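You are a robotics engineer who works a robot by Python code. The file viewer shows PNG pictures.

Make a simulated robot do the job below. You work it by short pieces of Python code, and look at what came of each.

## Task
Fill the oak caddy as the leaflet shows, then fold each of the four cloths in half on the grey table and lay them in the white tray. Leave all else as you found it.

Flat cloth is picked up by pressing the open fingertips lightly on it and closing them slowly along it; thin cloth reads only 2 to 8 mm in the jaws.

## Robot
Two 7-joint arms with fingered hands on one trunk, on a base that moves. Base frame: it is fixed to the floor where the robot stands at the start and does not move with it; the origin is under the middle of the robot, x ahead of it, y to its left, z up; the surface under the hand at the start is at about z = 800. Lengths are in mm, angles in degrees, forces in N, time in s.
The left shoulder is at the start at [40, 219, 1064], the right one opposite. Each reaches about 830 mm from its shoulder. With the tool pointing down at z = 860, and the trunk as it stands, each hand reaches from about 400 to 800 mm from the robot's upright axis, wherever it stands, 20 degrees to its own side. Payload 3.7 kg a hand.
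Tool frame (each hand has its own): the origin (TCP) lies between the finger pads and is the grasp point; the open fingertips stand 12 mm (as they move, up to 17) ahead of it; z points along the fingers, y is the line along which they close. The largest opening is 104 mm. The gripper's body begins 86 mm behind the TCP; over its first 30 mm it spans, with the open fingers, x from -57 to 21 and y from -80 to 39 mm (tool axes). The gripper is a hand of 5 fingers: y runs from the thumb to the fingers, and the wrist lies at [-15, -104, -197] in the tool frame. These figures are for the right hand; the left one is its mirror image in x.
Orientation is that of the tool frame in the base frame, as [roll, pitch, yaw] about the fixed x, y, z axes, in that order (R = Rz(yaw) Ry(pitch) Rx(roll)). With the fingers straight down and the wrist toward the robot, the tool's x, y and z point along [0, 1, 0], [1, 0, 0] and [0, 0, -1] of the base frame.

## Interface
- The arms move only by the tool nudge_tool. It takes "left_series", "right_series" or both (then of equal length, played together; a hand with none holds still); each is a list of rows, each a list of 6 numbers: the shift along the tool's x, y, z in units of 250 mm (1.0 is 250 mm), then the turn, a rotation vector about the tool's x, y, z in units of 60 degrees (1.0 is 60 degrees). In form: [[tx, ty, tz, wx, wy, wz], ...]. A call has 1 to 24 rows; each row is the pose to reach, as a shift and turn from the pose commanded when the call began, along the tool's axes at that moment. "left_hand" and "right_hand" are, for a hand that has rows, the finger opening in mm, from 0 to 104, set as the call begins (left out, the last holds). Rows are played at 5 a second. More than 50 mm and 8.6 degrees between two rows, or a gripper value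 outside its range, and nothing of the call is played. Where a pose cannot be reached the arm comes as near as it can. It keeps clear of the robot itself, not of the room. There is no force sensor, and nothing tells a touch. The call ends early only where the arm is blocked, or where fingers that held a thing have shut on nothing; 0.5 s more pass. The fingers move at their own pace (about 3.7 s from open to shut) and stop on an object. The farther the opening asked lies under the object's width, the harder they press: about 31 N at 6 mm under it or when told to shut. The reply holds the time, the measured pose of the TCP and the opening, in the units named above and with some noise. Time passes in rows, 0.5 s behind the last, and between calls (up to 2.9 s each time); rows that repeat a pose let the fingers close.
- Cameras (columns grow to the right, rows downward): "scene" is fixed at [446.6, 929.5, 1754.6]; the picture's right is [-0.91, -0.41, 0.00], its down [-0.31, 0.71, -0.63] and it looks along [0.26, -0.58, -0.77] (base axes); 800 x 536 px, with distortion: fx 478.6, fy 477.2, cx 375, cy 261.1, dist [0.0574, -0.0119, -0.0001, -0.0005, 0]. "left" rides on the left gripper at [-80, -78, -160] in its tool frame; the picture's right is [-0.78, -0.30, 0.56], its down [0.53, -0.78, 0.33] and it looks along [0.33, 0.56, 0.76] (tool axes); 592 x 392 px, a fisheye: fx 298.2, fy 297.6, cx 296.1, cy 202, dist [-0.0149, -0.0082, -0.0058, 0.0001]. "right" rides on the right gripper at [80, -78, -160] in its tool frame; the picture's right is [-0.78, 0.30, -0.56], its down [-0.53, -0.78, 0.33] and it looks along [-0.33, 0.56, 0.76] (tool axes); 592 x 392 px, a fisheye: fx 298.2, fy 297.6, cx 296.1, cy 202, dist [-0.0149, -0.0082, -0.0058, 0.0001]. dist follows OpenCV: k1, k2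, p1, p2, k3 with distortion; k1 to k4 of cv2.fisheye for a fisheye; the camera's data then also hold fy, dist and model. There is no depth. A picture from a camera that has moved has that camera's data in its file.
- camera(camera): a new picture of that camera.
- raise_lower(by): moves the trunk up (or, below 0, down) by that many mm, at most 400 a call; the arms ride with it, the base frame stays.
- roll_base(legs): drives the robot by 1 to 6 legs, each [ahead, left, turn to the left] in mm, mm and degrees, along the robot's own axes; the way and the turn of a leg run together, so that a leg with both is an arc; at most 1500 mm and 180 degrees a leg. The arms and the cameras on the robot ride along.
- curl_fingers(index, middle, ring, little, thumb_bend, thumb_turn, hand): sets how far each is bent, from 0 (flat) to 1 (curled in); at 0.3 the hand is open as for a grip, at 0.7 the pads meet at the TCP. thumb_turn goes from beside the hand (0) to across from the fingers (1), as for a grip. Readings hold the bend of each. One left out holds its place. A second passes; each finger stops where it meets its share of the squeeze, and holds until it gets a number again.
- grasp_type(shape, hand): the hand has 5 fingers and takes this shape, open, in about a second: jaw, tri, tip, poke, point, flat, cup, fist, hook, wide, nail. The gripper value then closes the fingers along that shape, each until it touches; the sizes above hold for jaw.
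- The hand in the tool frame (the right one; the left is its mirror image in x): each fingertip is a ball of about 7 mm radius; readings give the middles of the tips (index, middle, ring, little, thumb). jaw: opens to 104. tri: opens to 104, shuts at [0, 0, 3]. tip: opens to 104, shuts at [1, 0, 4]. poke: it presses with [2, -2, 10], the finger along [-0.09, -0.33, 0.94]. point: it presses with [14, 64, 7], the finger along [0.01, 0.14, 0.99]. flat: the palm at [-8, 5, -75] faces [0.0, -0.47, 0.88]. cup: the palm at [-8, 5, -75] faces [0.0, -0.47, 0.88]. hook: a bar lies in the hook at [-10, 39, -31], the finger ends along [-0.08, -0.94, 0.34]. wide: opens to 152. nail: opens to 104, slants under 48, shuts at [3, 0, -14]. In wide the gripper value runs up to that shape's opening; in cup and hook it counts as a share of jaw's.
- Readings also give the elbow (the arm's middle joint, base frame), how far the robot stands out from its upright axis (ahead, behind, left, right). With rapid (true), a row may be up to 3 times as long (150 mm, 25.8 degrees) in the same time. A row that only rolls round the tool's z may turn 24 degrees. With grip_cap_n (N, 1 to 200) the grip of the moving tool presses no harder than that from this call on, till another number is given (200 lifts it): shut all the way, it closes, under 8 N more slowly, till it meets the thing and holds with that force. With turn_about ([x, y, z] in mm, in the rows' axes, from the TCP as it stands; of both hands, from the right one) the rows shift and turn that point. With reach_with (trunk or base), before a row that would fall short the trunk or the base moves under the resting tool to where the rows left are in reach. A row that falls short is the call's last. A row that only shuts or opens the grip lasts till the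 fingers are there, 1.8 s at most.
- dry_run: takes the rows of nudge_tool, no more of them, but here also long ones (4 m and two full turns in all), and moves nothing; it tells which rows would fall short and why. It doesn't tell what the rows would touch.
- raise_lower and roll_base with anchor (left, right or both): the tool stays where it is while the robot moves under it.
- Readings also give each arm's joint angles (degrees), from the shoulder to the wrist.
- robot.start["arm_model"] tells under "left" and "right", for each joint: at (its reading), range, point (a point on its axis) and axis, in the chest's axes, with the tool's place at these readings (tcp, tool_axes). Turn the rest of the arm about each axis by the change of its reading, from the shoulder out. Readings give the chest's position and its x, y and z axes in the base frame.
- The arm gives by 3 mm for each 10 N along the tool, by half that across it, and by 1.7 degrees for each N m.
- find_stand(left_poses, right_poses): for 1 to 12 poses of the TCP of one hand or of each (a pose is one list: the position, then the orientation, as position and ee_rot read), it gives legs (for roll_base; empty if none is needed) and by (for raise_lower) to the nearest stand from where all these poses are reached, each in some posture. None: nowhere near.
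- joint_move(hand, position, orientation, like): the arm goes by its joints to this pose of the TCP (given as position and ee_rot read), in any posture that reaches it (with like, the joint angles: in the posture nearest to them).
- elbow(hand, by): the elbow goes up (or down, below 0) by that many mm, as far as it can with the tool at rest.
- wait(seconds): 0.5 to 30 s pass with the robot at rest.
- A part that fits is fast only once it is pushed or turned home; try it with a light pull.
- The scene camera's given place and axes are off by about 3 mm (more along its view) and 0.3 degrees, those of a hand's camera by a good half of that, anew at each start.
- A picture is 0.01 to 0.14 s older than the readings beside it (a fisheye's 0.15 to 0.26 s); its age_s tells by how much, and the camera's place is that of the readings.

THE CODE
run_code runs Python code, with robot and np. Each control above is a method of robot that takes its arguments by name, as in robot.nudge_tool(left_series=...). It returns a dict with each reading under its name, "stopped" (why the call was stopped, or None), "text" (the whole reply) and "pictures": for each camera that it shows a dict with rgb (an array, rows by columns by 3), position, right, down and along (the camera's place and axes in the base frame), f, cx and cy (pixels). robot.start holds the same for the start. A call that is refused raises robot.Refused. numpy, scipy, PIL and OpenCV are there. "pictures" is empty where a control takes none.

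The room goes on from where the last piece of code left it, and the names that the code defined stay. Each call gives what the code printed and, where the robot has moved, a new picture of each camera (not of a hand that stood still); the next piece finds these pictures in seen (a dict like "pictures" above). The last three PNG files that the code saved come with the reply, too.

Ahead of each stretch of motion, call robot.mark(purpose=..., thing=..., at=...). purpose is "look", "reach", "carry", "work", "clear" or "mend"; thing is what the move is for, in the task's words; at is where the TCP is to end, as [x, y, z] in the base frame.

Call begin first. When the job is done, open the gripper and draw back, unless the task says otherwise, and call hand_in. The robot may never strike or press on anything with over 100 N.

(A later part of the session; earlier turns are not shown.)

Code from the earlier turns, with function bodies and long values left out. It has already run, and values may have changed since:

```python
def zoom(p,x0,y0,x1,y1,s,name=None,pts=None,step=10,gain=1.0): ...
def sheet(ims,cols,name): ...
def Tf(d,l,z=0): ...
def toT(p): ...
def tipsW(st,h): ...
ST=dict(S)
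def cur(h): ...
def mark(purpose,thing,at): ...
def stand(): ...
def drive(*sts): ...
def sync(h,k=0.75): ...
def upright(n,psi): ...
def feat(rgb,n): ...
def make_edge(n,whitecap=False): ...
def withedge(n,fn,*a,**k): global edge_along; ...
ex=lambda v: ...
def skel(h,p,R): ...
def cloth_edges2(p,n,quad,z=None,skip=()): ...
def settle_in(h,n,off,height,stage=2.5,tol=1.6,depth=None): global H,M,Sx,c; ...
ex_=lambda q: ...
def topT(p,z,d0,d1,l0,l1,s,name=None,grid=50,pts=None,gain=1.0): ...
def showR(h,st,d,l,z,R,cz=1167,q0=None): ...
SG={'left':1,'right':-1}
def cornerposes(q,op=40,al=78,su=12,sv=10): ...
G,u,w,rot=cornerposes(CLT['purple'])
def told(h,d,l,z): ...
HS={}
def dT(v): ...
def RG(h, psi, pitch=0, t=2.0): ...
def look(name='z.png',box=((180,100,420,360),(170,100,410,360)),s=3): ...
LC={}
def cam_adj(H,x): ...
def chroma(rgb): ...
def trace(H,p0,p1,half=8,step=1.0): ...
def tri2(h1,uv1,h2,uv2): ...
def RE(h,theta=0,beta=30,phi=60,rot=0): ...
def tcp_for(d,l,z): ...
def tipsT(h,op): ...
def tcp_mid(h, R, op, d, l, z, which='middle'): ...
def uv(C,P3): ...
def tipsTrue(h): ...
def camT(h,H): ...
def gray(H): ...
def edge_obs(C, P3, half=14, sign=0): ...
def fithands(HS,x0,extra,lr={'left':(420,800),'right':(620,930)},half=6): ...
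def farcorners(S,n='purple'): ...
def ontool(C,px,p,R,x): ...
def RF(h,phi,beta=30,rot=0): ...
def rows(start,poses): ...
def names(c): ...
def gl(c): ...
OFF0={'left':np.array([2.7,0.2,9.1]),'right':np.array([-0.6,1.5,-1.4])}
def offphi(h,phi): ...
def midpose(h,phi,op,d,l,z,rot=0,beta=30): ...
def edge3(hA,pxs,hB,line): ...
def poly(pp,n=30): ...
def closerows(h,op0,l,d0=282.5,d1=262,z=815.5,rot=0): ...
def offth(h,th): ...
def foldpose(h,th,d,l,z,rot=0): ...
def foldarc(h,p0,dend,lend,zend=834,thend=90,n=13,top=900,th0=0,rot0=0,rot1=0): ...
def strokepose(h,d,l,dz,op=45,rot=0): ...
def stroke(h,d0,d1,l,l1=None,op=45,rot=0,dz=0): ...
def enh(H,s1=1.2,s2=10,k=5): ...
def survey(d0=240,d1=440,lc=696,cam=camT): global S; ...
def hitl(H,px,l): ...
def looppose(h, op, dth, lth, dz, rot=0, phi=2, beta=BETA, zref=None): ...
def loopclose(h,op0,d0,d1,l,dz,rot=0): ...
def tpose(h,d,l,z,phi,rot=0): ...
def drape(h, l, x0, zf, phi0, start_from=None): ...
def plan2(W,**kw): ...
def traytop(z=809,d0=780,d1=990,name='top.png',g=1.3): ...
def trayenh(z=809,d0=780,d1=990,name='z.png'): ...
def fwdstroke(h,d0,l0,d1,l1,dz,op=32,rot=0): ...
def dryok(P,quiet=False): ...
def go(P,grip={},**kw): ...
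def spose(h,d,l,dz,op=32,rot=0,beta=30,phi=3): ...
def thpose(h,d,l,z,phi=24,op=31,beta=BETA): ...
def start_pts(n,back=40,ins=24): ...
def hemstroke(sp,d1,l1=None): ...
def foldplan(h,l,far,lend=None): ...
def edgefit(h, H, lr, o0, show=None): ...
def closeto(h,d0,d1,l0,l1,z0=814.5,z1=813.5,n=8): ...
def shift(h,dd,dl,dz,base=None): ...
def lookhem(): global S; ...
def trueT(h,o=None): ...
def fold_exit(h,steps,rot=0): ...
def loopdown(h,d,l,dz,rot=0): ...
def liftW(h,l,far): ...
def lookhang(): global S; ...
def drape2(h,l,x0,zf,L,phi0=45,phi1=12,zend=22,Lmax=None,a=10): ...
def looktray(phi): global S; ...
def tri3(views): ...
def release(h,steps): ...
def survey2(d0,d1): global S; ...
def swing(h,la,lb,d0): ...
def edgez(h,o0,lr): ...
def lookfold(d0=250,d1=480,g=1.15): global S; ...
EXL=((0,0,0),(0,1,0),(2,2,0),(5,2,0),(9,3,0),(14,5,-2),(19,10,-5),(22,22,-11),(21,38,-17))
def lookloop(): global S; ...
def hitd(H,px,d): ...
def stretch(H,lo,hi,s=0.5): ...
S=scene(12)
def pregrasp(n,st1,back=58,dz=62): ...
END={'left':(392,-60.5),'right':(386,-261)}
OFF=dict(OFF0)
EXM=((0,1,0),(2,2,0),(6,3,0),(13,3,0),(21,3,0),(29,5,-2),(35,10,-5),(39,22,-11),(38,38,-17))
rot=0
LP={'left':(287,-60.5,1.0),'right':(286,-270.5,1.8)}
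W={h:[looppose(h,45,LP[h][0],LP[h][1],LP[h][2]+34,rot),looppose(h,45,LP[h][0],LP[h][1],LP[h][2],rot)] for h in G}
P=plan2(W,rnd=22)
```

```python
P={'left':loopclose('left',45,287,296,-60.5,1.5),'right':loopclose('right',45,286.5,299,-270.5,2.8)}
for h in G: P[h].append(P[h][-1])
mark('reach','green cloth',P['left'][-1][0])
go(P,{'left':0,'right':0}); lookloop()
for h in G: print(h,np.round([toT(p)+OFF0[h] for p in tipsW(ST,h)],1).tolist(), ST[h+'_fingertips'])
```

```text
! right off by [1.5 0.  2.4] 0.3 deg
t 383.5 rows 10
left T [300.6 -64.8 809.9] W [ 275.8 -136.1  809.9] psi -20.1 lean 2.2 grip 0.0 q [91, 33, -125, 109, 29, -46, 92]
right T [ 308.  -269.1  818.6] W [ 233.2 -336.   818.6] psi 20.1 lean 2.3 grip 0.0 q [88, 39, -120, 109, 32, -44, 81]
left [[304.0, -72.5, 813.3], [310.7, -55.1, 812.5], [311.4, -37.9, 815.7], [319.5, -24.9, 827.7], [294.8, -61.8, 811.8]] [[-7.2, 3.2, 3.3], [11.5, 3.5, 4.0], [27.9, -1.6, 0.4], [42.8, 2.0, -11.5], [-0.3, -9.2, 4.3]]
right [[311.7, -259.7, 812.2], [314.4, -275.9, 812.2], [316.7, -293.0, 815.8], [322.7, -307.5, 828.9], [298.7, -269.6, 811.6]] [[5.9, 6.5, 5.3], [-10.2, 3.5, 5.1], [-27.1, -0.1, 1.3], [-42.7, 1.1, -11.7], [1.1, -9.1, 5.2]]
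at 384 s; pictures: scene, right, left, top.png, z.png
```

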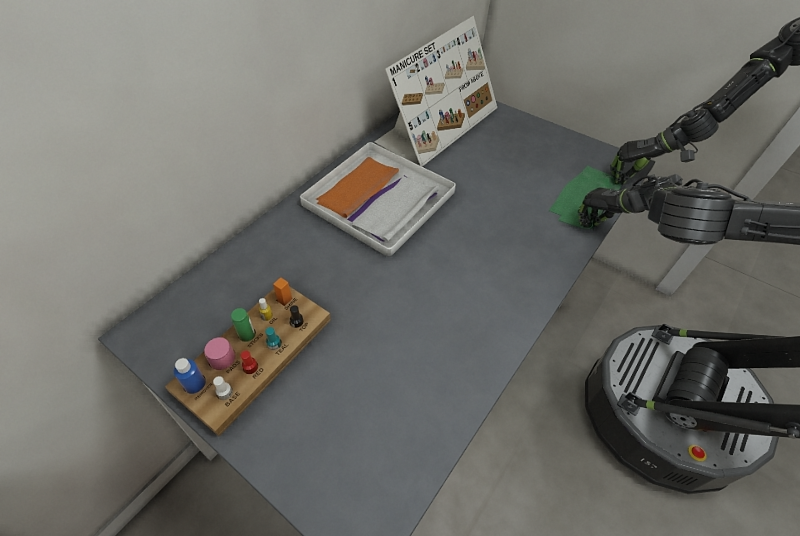

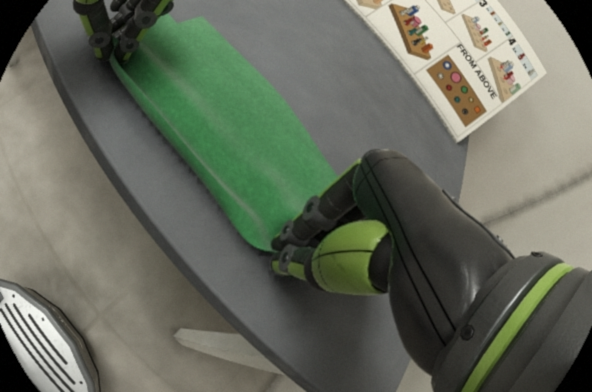

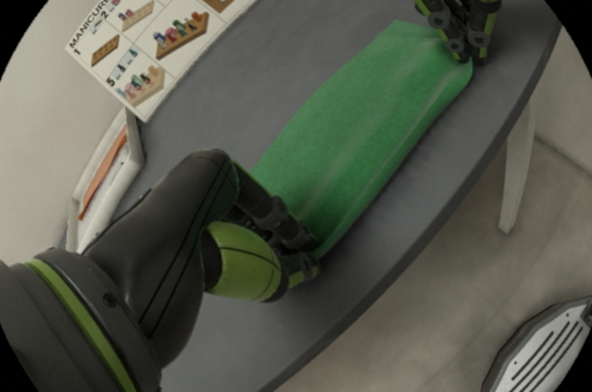

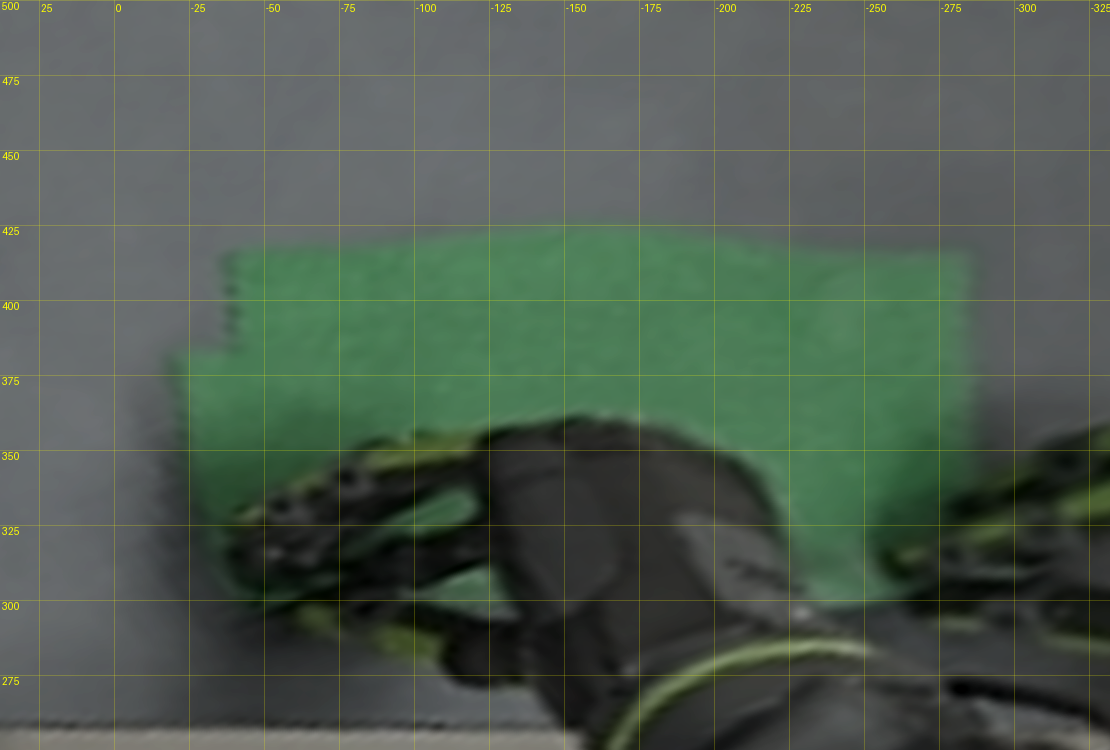

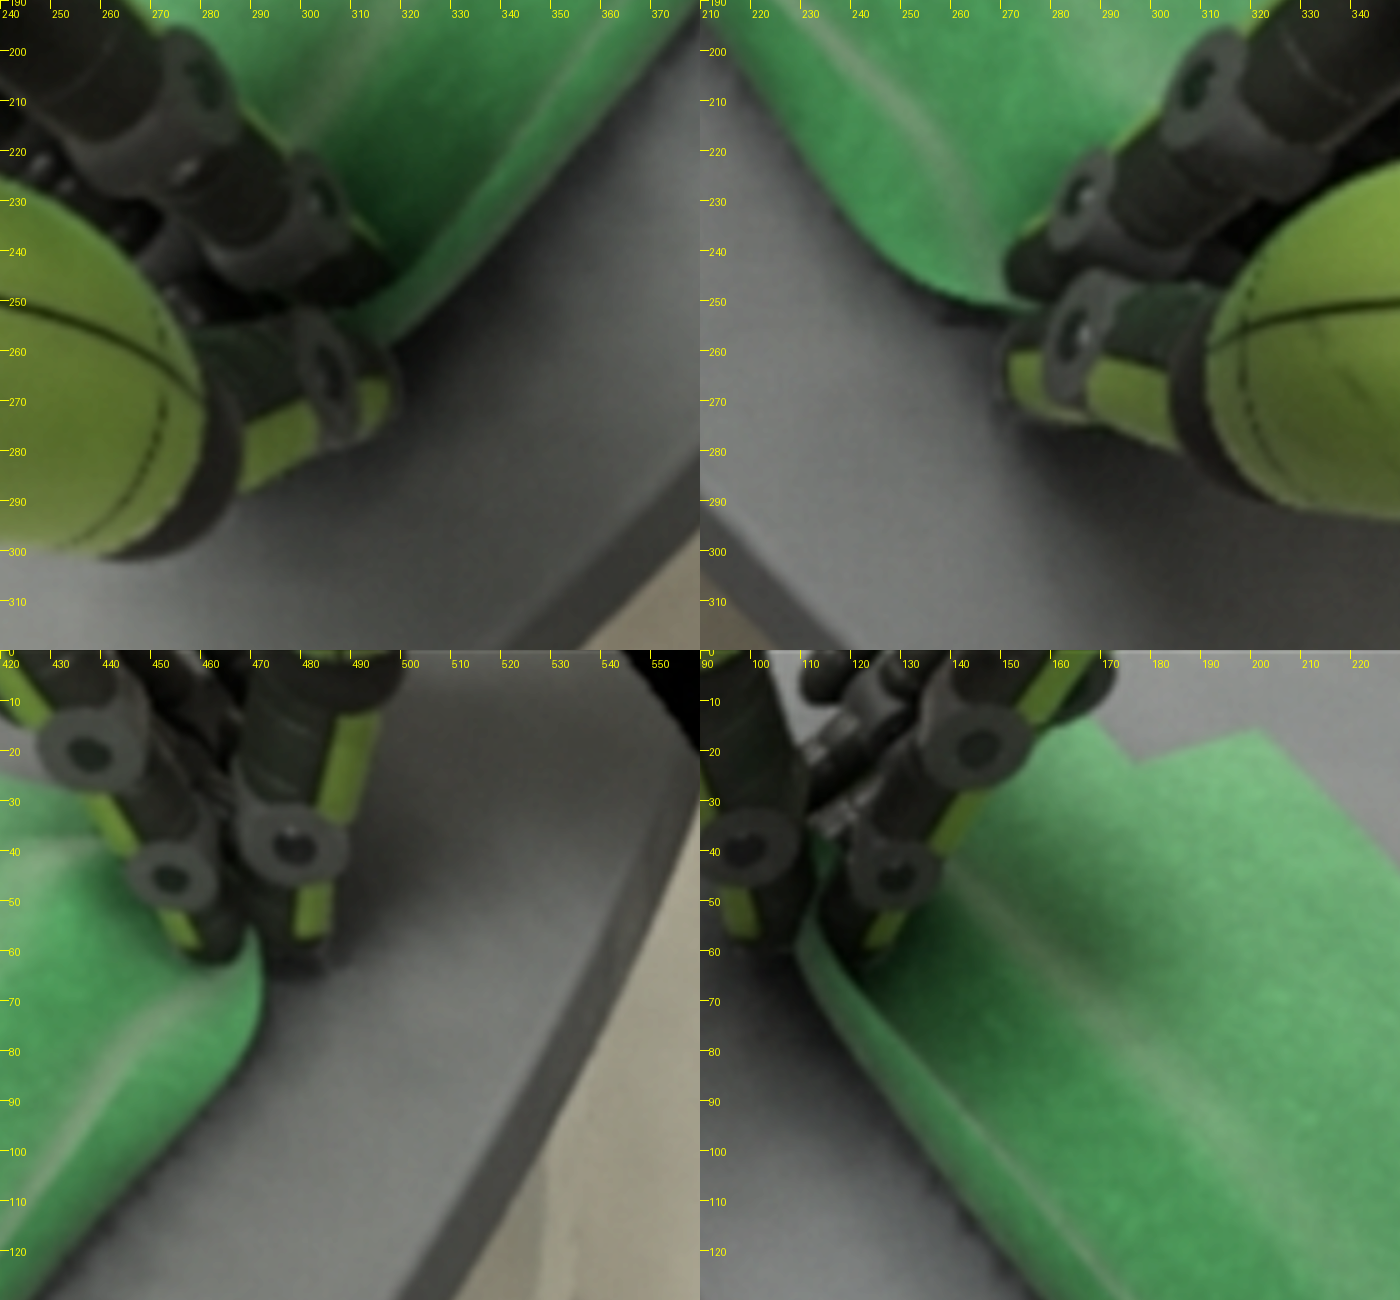

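```python
for h in G: sync(h)
P={}
for h in G:
    a=trueT(h,OFF0[h]); l=a[1]+(-1.0*SG[h])
    P[h]=[tpose(h,a[0]+dd,a[1]+(l-a[1])*f,a[2]+dz,ph) for dd,dz,ph,f in ((0,4,2,.2),(1,13,2.5,.5),(3,25,3,.8),(5,35,4,1))]
mark('carry','green cloth',P['left'][-1][0])
go(P); lookloop(); print({h:ST[h+'_fingertips'] for h in G})
```

```text
t 385.5 rows 4
left T [305.7 -64.5 842.7] W [ 280.8 -137.   842.7] psi -20.0 lean 3.7 grip 0.0 q [96, 34, -125, 112, 32, -47, 91]
right T [ 312.4 -268.4  850.9] W [ 237.6 -336.4  850.9] psi 19.9 lean 4.1 grip 0.0 q [93, 41, -120, 112, 34, -46, 81]
{'left': [[-6.6, 4.6, 4.9], [12.2, 0.6, 2.7], [27.9, -1.6, 0.4], [42.8, 2.0, -11.5], [-0.7, -7.4, 3.3]], 'right': [[7.7, 6.6, 5.0], [-7.7, 0.6, 2.7], [-27.1, -0.1, 1.3], [-42.7, 1.1, -11.7], [4.5, -4.6, 4.3]]}
at 386 s; pictures: scene, right, left, top.png, z.png
```

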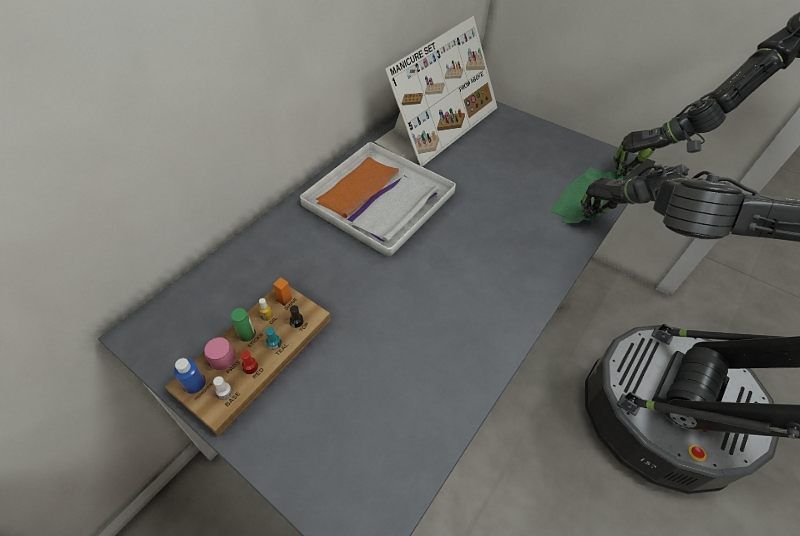

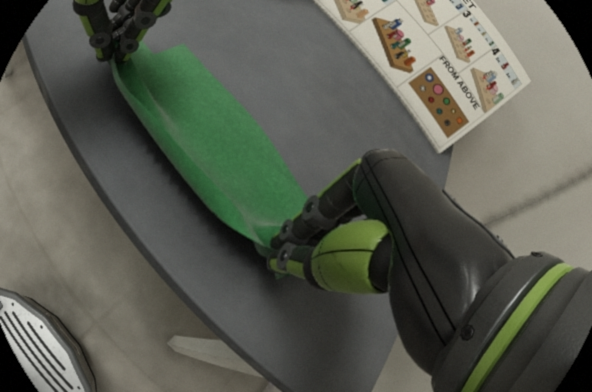

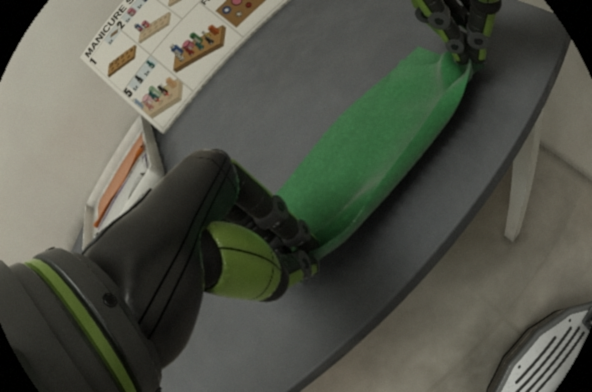

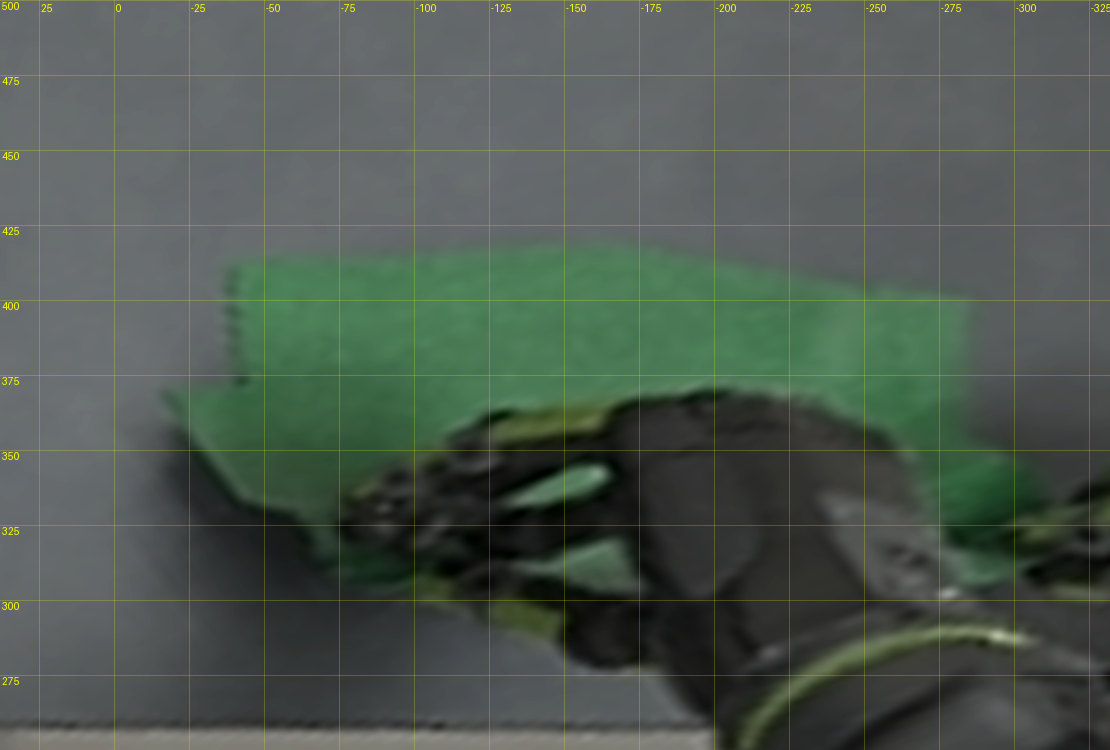

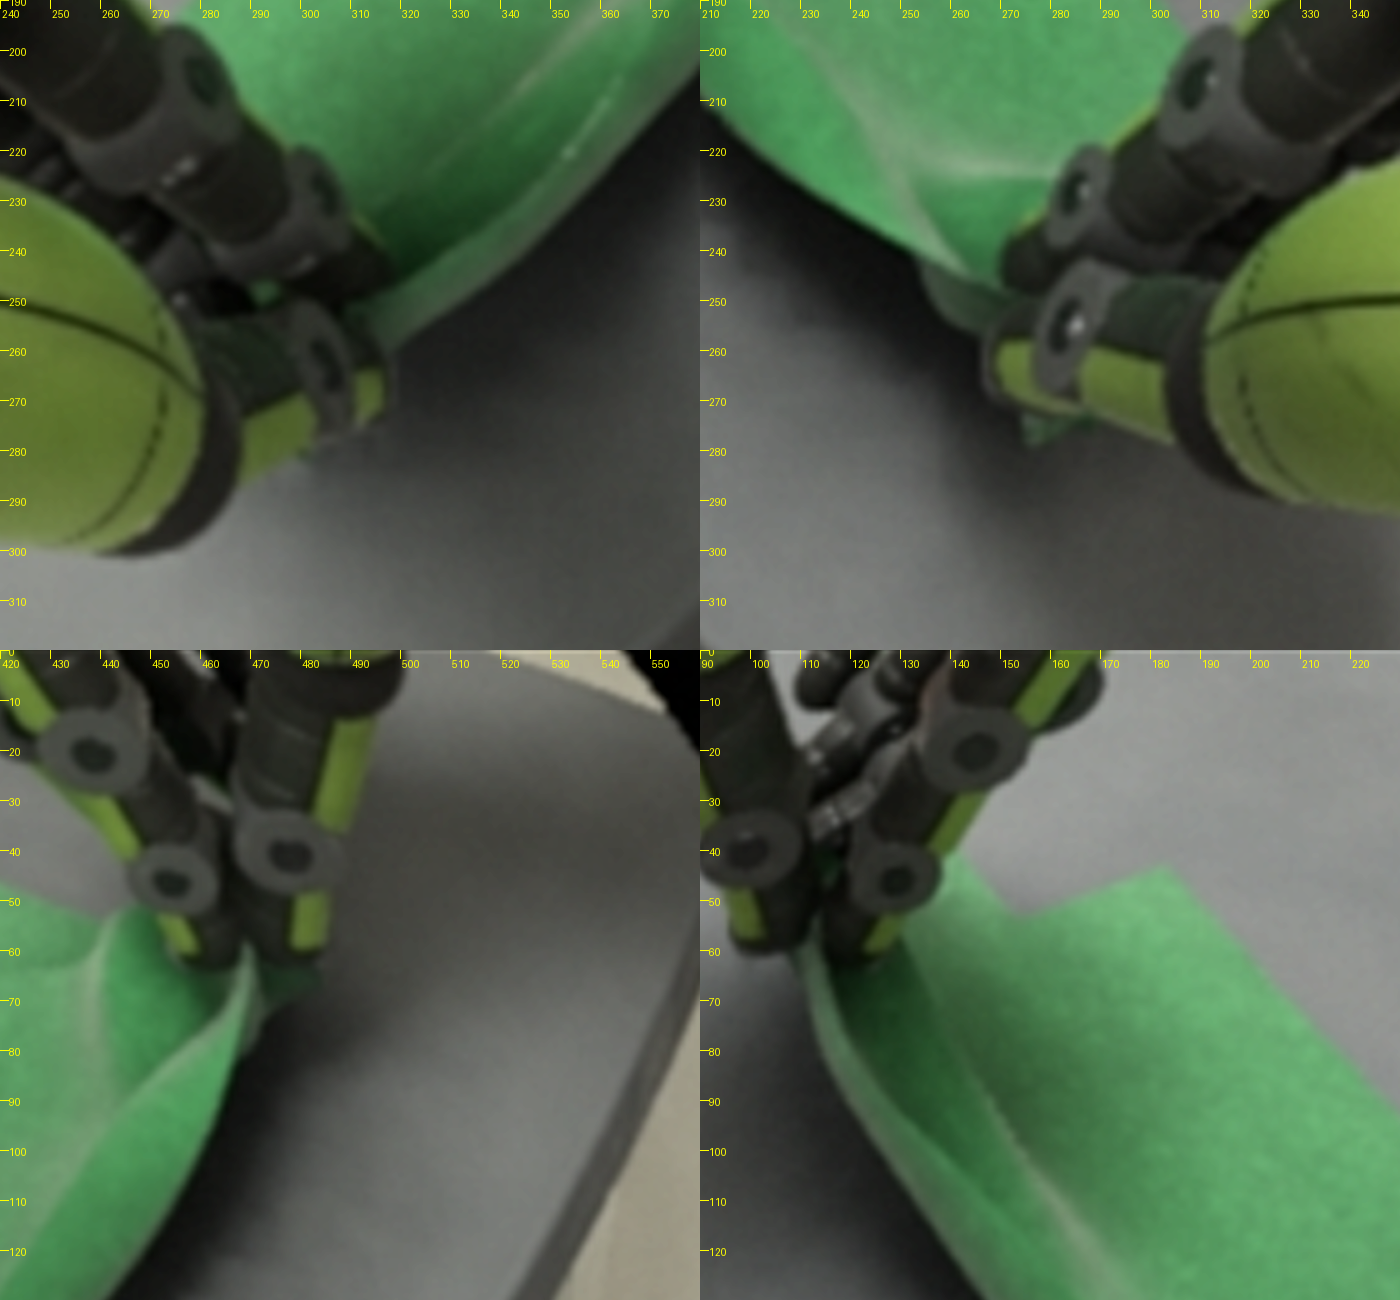

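```python
LG={'left':-62.5,'right':-268.5}
W={h:[tpose(h,335,LG[h],895,8),tpose(h,375,LG[h],945,12),tpose(h,385,LG[h],1000,14)] for h in G}
P=plan2(W,v=36)
mark('carry','green cloth',P['left'][-1][0])
go(P); lookhang()
```

```text
t 387.5 rows 7
left T [382.2 -62.2 991.2] W [ 355.5 -153.4  991.2] psi -20.0 lean 14.0 grip 0.0 q [113, 36, -122, 108, 47, -41, 80]
right T [ 385.4 -269.8  999.1] W [ 308.1 -355.6  999.1] psi 20.0 lean 14.0 grip 0.0 q [110, 42, -117, 108, 51, -41, 70]
{'left': [[-6.6, 4.6, 4.9], [12.2, 0.6, 2.7], [27.9, -1.6, 0.4], [42.8, 2.0, -11.5], [-0.7, -7.4, 3.3]], 'right': [[7.7, 6.6, 5.0], [-7.7, 0.6, 2.7], [-27.1, -0.1, 1.3], [-42.7, 1.1, -11.7], [4.5, -4.6, 4.3]]}
at 388 s; pictures: scene, right, left, z.png, top.png
```

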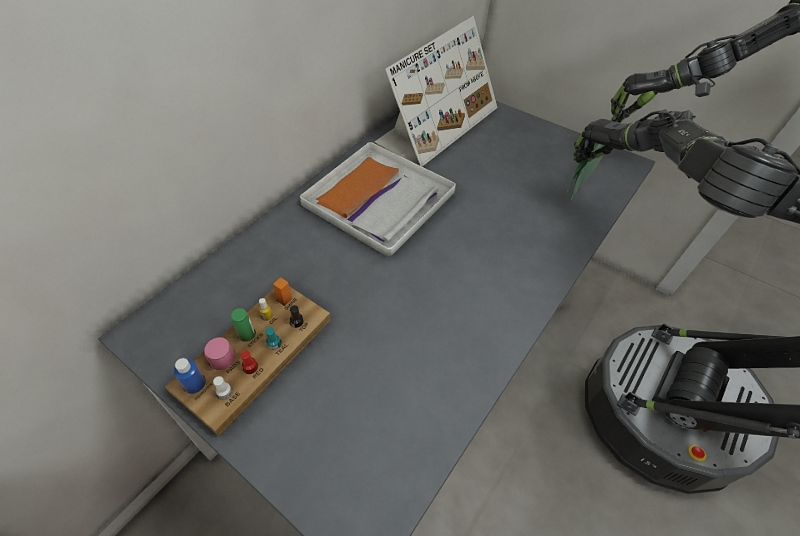

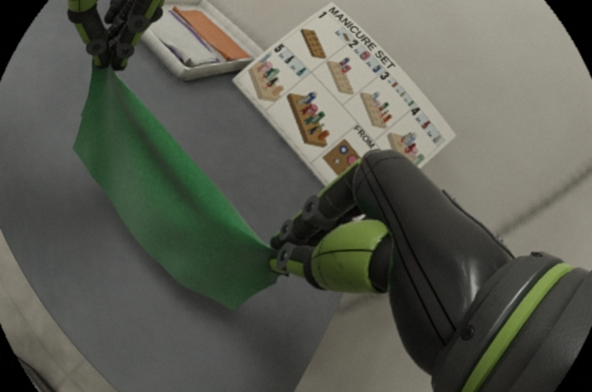

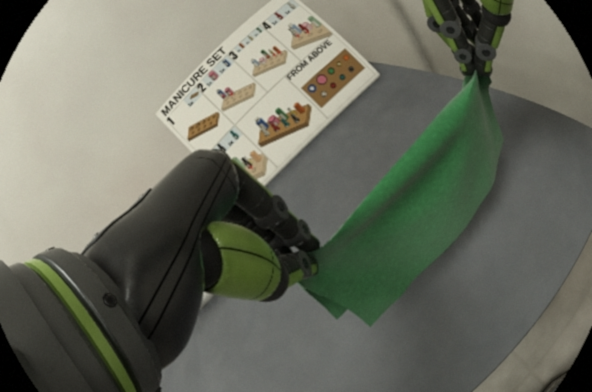

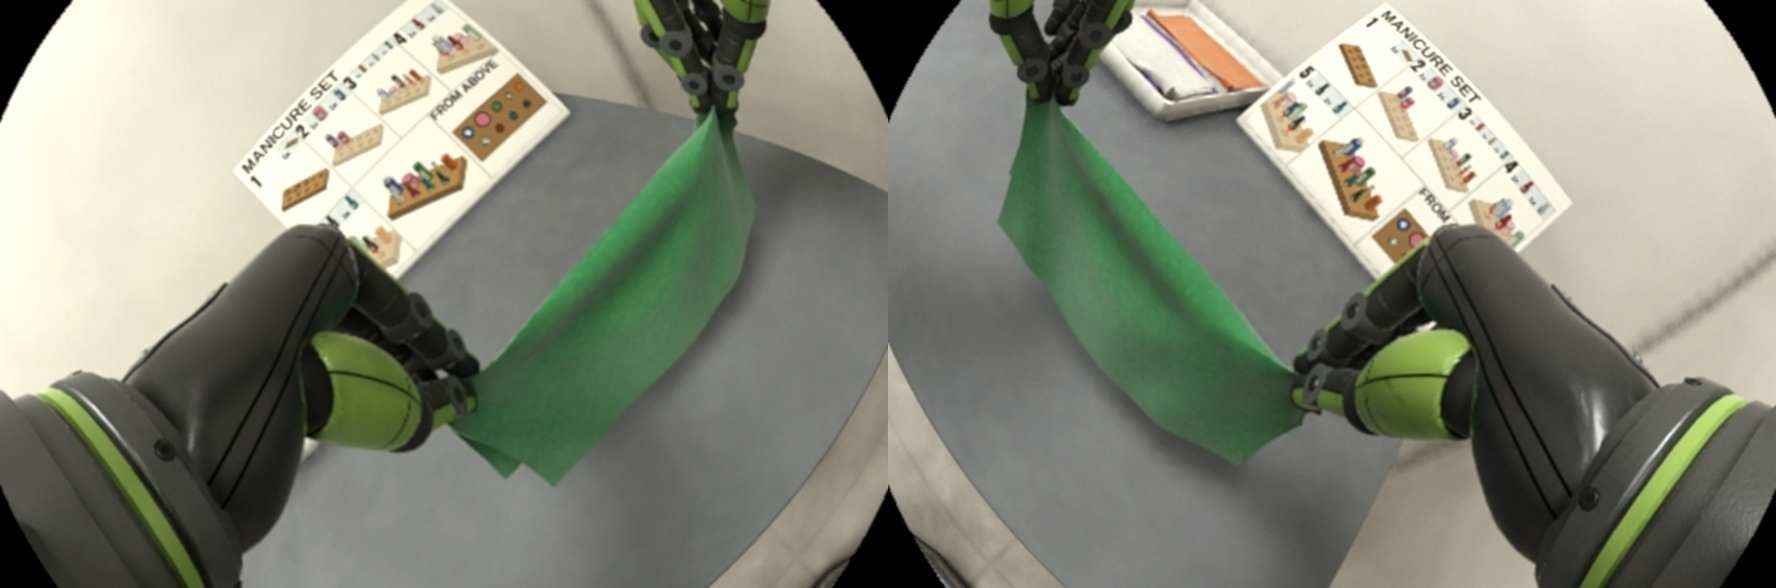

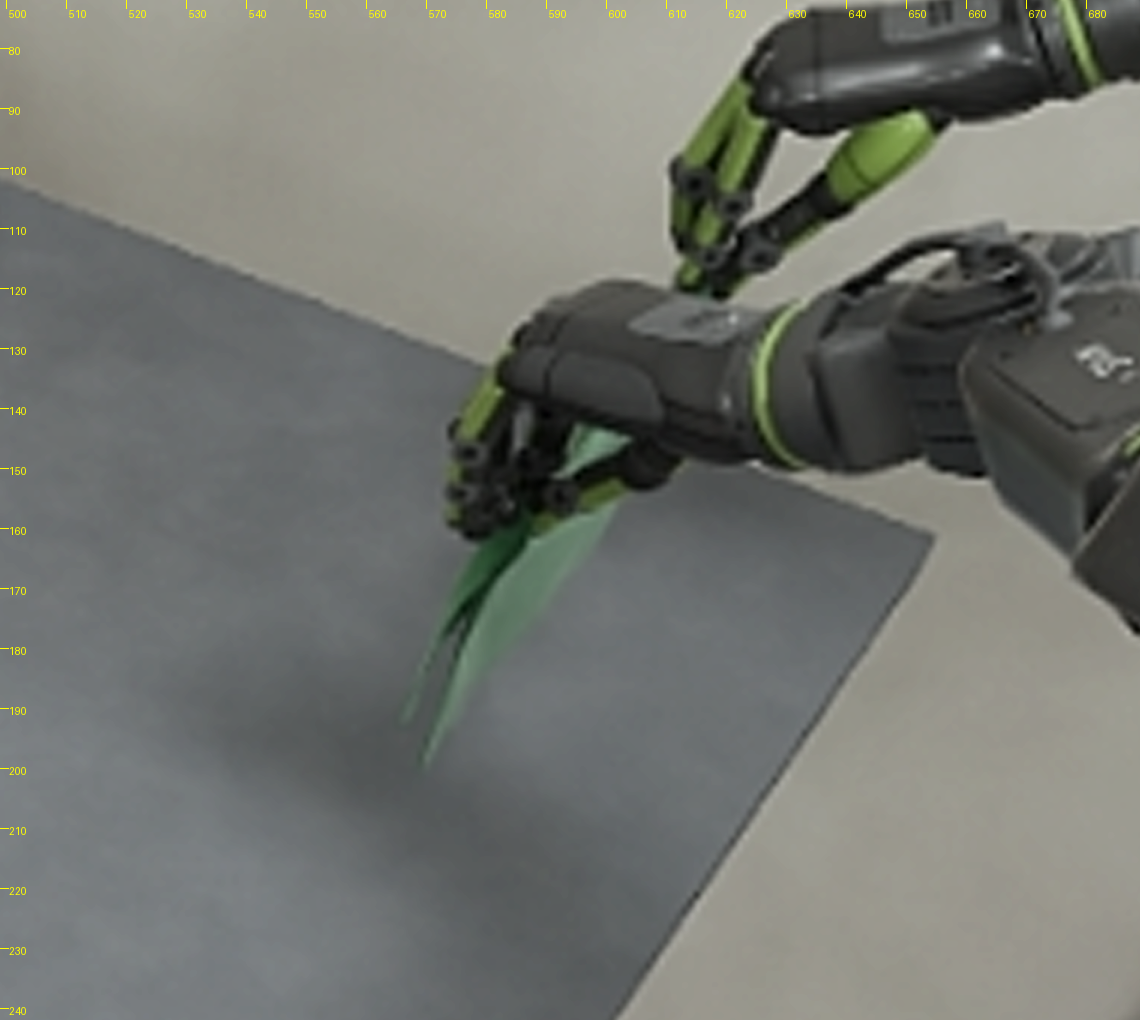

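```python
def k(x,y,h): return ((x-(888 if h=='right' else 0))/1.5,y/1.5)
print('bottom L',tri3([(LC['left'],k(555,486,'left')),(LC['right'],k(998,221,'right')),(S,(570,200.5))]))
print('top L',tri3([(LC['left'],k(506,478,'left')),(LC['right'],k(1009,172,'right')),(S,(566.3,192.5))]))
print('bottom R',tri3([(LC['left'],k(756,208,'left')),(LC['right'],k(1241,464,'right'))]))
print('kink',tri3([(LC['left'],k(740,275,'left')),(LC['right'],k(1153,421,'right'))]))
sheet([zoom(HS['left'],440,50,540,200,6,gain=1.6),zoom(HS['right'],200,230,320,330,6,gain=1.6)],2,'z.png')
for h in G: print(h,trueT(h,OFF[h]))
```

```text
bottom L (array([377.9, -42. , 865.3]), [3.1, 1.1, 3.4])
top L (array([391.2, -27.3, 896.5]), [2.5, 0.9, 2.7])
bottom R (array([ 401.7, -290.3,  867.1]), [1.6, 1.6])
kink (array([ 375.9, -228.3,  873.4]), [0.4, 0.4])
left [ 385.   -62.5 1000. ]
right [ 385.  -268.5 1000. ]
at 388 s; pictures: z.png
```

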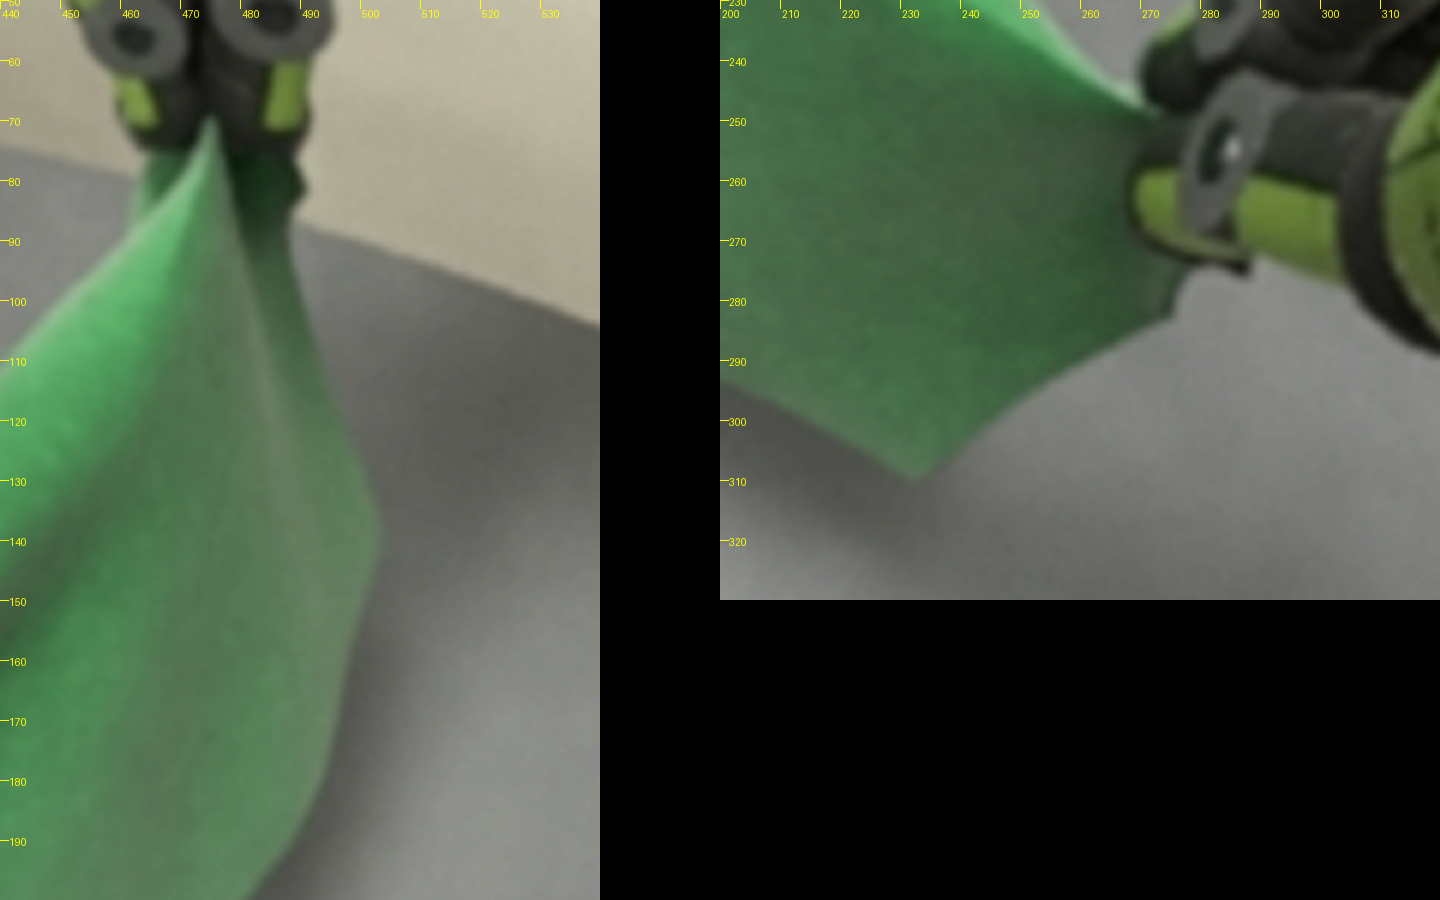

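```python
st=stand(); print(st)
tg=(131,211+17.6,0)
pl=toT(cur('left')[0])
mark('carry','green cloth',Tf(pl[0]+tg[0]-st[0],pl[1]+tg[1]-st[1],pl[2]))
drive(tg); looktray(14); traytop(812,760,990,'t2.png')
```

```text
[-181.5 -148.    -0.4]
t 391.2 stopped None stand [129.1 231.4  -0.2] chest [186.2, 193.1, 1172.9]
left T [692.7 320.3 990.5] W [749.9 141.9 990.5] psi -19.8 lean 14.0 grip 0.0 q [113, 36, -122, 108, 47, -42, 80]
right T [696.6 112.5 999.1] W [703.  -60.6 999.1] psi 20.3 lean 13.9 grip 0.0 q [110, 42, -117, 108, 50, -42, 70]
at 392 s; pictures: scene, right, left, z.png, top.png, t2.png
```

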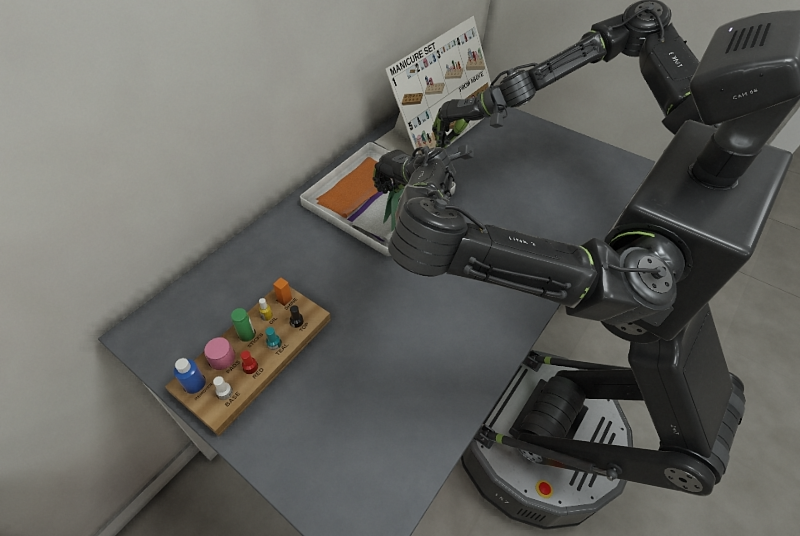

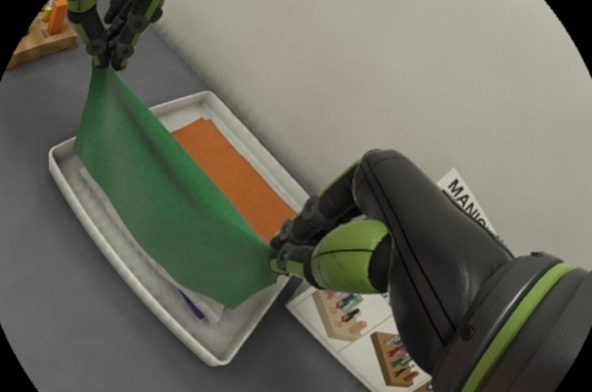

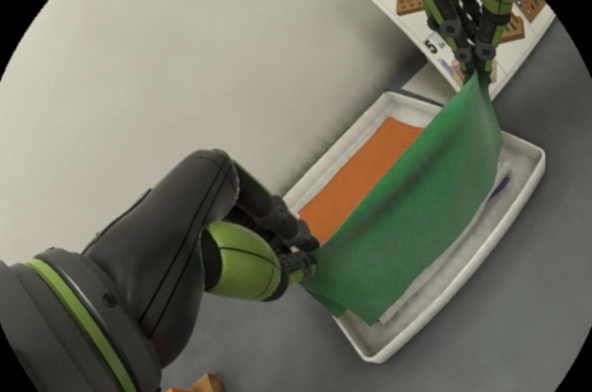

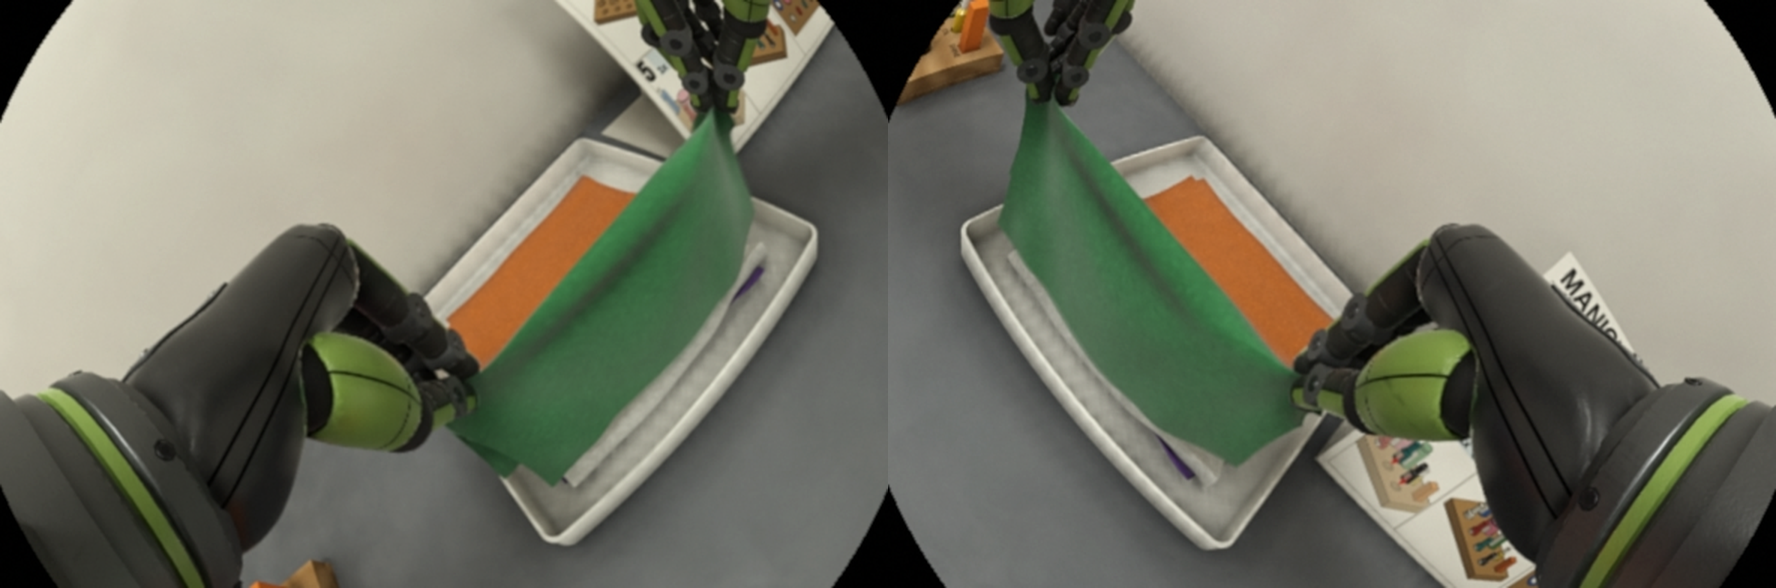

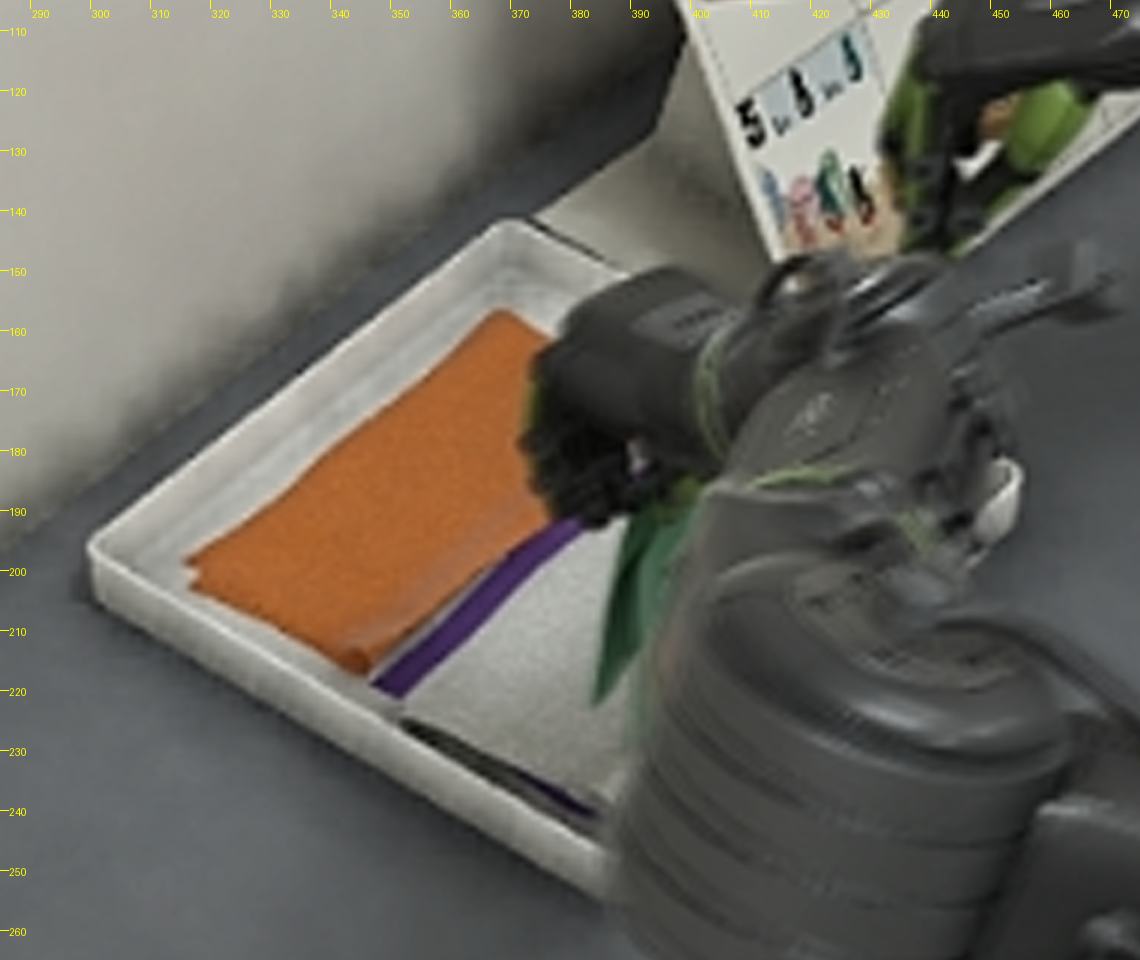

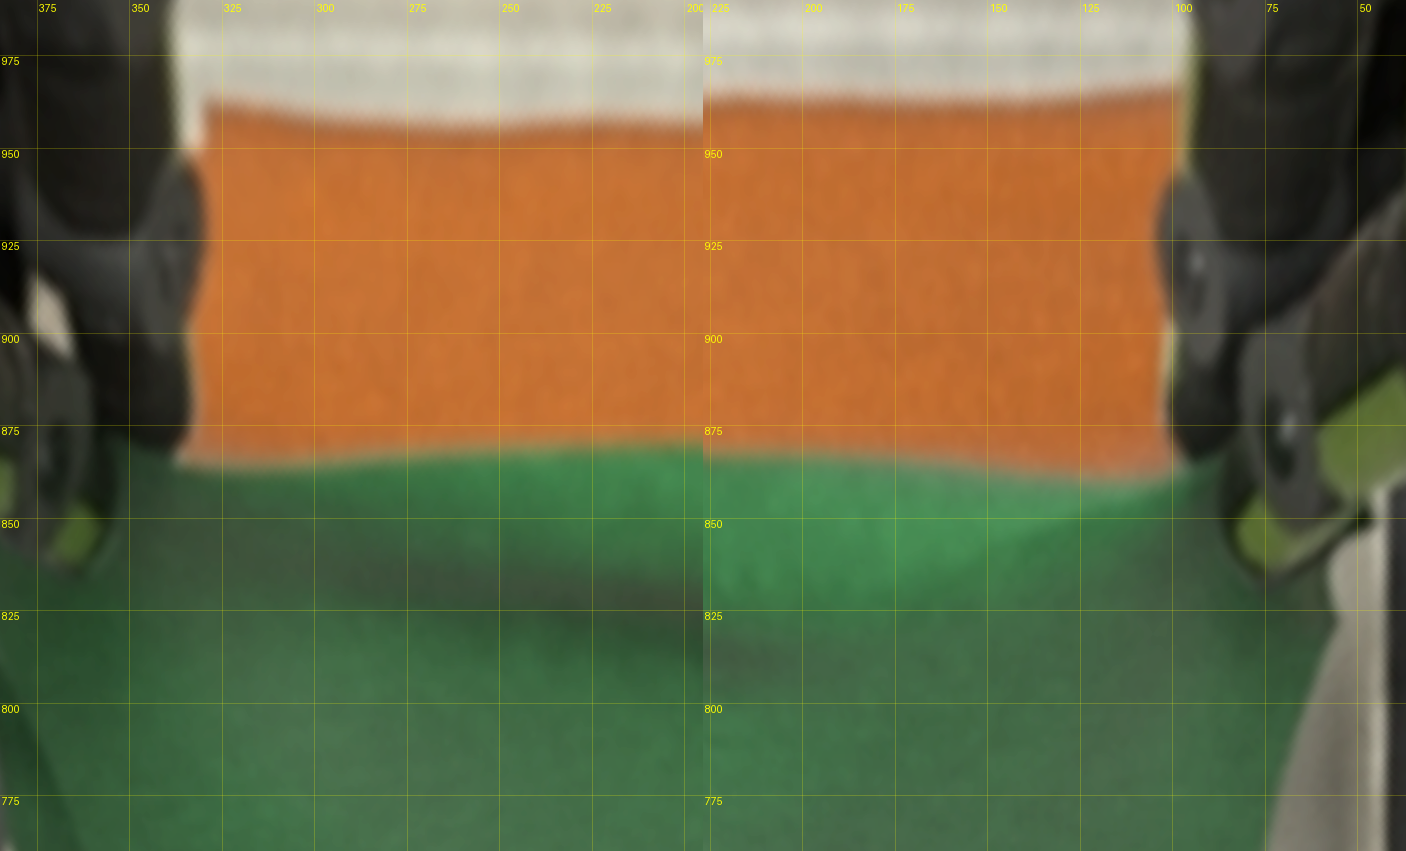

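```python
import linecache
ks=[k_ for k_ in linecache.cache if len(linecache.cache[k_])==4 and 'tpose' in ''.join(linecache.cache[k_][2])]
print(ks)
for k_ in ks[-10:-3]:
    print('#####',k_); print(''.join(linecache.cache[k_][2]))
```

```text
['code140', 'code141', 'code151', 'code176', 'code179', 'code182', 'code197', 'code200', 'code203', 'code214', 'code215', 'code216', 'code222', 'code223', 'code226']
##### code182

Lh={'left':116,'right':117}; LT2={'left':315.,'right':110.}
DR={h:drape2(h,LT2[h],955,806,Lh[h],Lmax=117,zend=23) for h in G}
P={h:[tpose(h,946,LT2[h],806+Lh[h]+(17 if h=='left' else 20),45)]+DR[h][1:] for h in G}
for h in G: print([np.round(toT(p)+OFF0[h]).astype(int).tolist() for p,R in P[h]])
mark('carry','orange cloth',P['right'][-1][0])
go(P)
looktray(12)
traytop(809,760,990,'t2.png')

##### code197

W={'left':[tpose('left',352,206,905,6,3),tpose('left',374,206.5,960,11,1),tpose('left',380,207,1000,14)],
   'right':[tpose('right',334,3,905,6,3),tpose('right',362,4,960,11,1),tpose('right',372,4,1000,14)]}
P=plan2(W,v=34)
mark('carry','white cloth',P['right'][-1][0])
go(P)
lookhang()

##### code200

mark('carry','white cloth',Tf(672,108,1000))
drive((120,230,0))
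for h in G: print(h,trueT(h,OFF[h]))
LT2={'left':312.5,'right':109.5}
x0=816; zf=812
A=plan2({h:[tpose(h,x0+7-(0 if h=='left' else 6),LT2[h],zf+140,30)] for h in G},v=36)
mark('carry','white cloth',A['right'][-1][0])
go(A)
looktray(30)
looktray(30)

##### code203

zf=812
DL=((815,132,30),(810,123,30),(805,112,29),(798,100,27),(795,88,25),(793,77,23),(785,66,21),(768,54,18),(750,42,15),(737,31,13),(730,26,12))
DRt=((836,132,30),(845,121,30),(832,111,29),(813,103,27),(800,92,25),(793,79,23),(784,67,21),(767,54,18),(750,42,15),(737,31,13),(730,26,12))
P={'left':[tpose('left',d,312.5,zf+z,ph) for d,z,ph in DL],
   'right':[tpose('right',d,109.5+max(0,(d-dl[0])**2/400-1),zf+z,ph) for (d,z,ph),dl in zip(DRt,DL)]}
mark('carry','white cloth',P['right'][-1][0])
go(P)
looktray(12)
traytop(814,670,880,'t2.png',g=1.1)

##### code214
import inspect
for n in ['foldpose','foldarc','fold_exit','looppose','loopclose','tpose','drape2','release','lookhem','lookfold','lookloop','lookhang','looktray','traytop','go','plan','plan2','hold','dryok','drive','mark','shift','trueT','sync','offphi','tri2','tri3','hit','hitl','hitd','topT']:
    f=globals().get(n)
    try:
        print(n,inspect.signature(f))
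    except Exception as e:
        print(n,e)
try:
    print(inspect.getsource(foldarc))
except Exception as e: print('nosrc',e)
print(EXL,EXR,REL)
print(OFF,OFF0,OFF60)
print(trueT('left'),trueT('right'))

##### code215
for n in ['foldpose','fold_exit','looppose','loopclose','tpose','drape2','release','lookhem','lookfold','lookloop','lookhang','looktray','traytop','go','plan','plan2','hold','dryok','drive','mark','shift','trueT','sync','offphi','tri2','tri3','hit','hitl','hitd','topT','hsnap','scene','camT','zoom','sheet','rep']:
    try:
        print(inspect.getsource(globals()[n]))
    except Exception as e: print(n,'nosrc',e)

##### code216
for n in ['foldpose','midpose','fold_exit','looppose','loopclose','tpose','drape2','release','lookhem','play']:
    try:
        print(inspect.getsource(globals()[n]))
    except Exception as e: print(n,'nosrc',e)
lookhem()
at 392 s; pictures: none, as the robot has not moved
```

```python
LT2={'left':313.5,'right':107.5}; x0=930; zf=811
A=plan2({h:[tpose(h,x0-(0 if h=='left' else 4),LT2[h],zf+160,32)] for h in G},v=40)
mark('carry','green cloth',A['right'][-1][0])
go(A)
looktray(32); looktray(32)
for h in G: print(h,trueT(h,OFF[h]))
```

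```text
! left off by [-1.6 -2.2  2.1] 0.3 deg
  ! right off by [ 0.3 -2.9  0.2] 0.1 deg
t 395.4 rows 8
left T [924.5 310.5 964.6] W [972.3  75.9 964.6] psi -19.8 lean 32.2 grip 0.0 q [91, 12, -122, 41, 41, -5, 76]
right T [926.7 102.8 970.8] W [ 923.8 -126.1  970.8] psi 20.1 lean 31.9 grip 0.0 q [94, 13, -132, 41, 58, 2, 66]
left [930.  313.5 971. ]
right [926.  107.5 971. ]
at 395 s; pictures: scene, right, left, z.png, top.png
```

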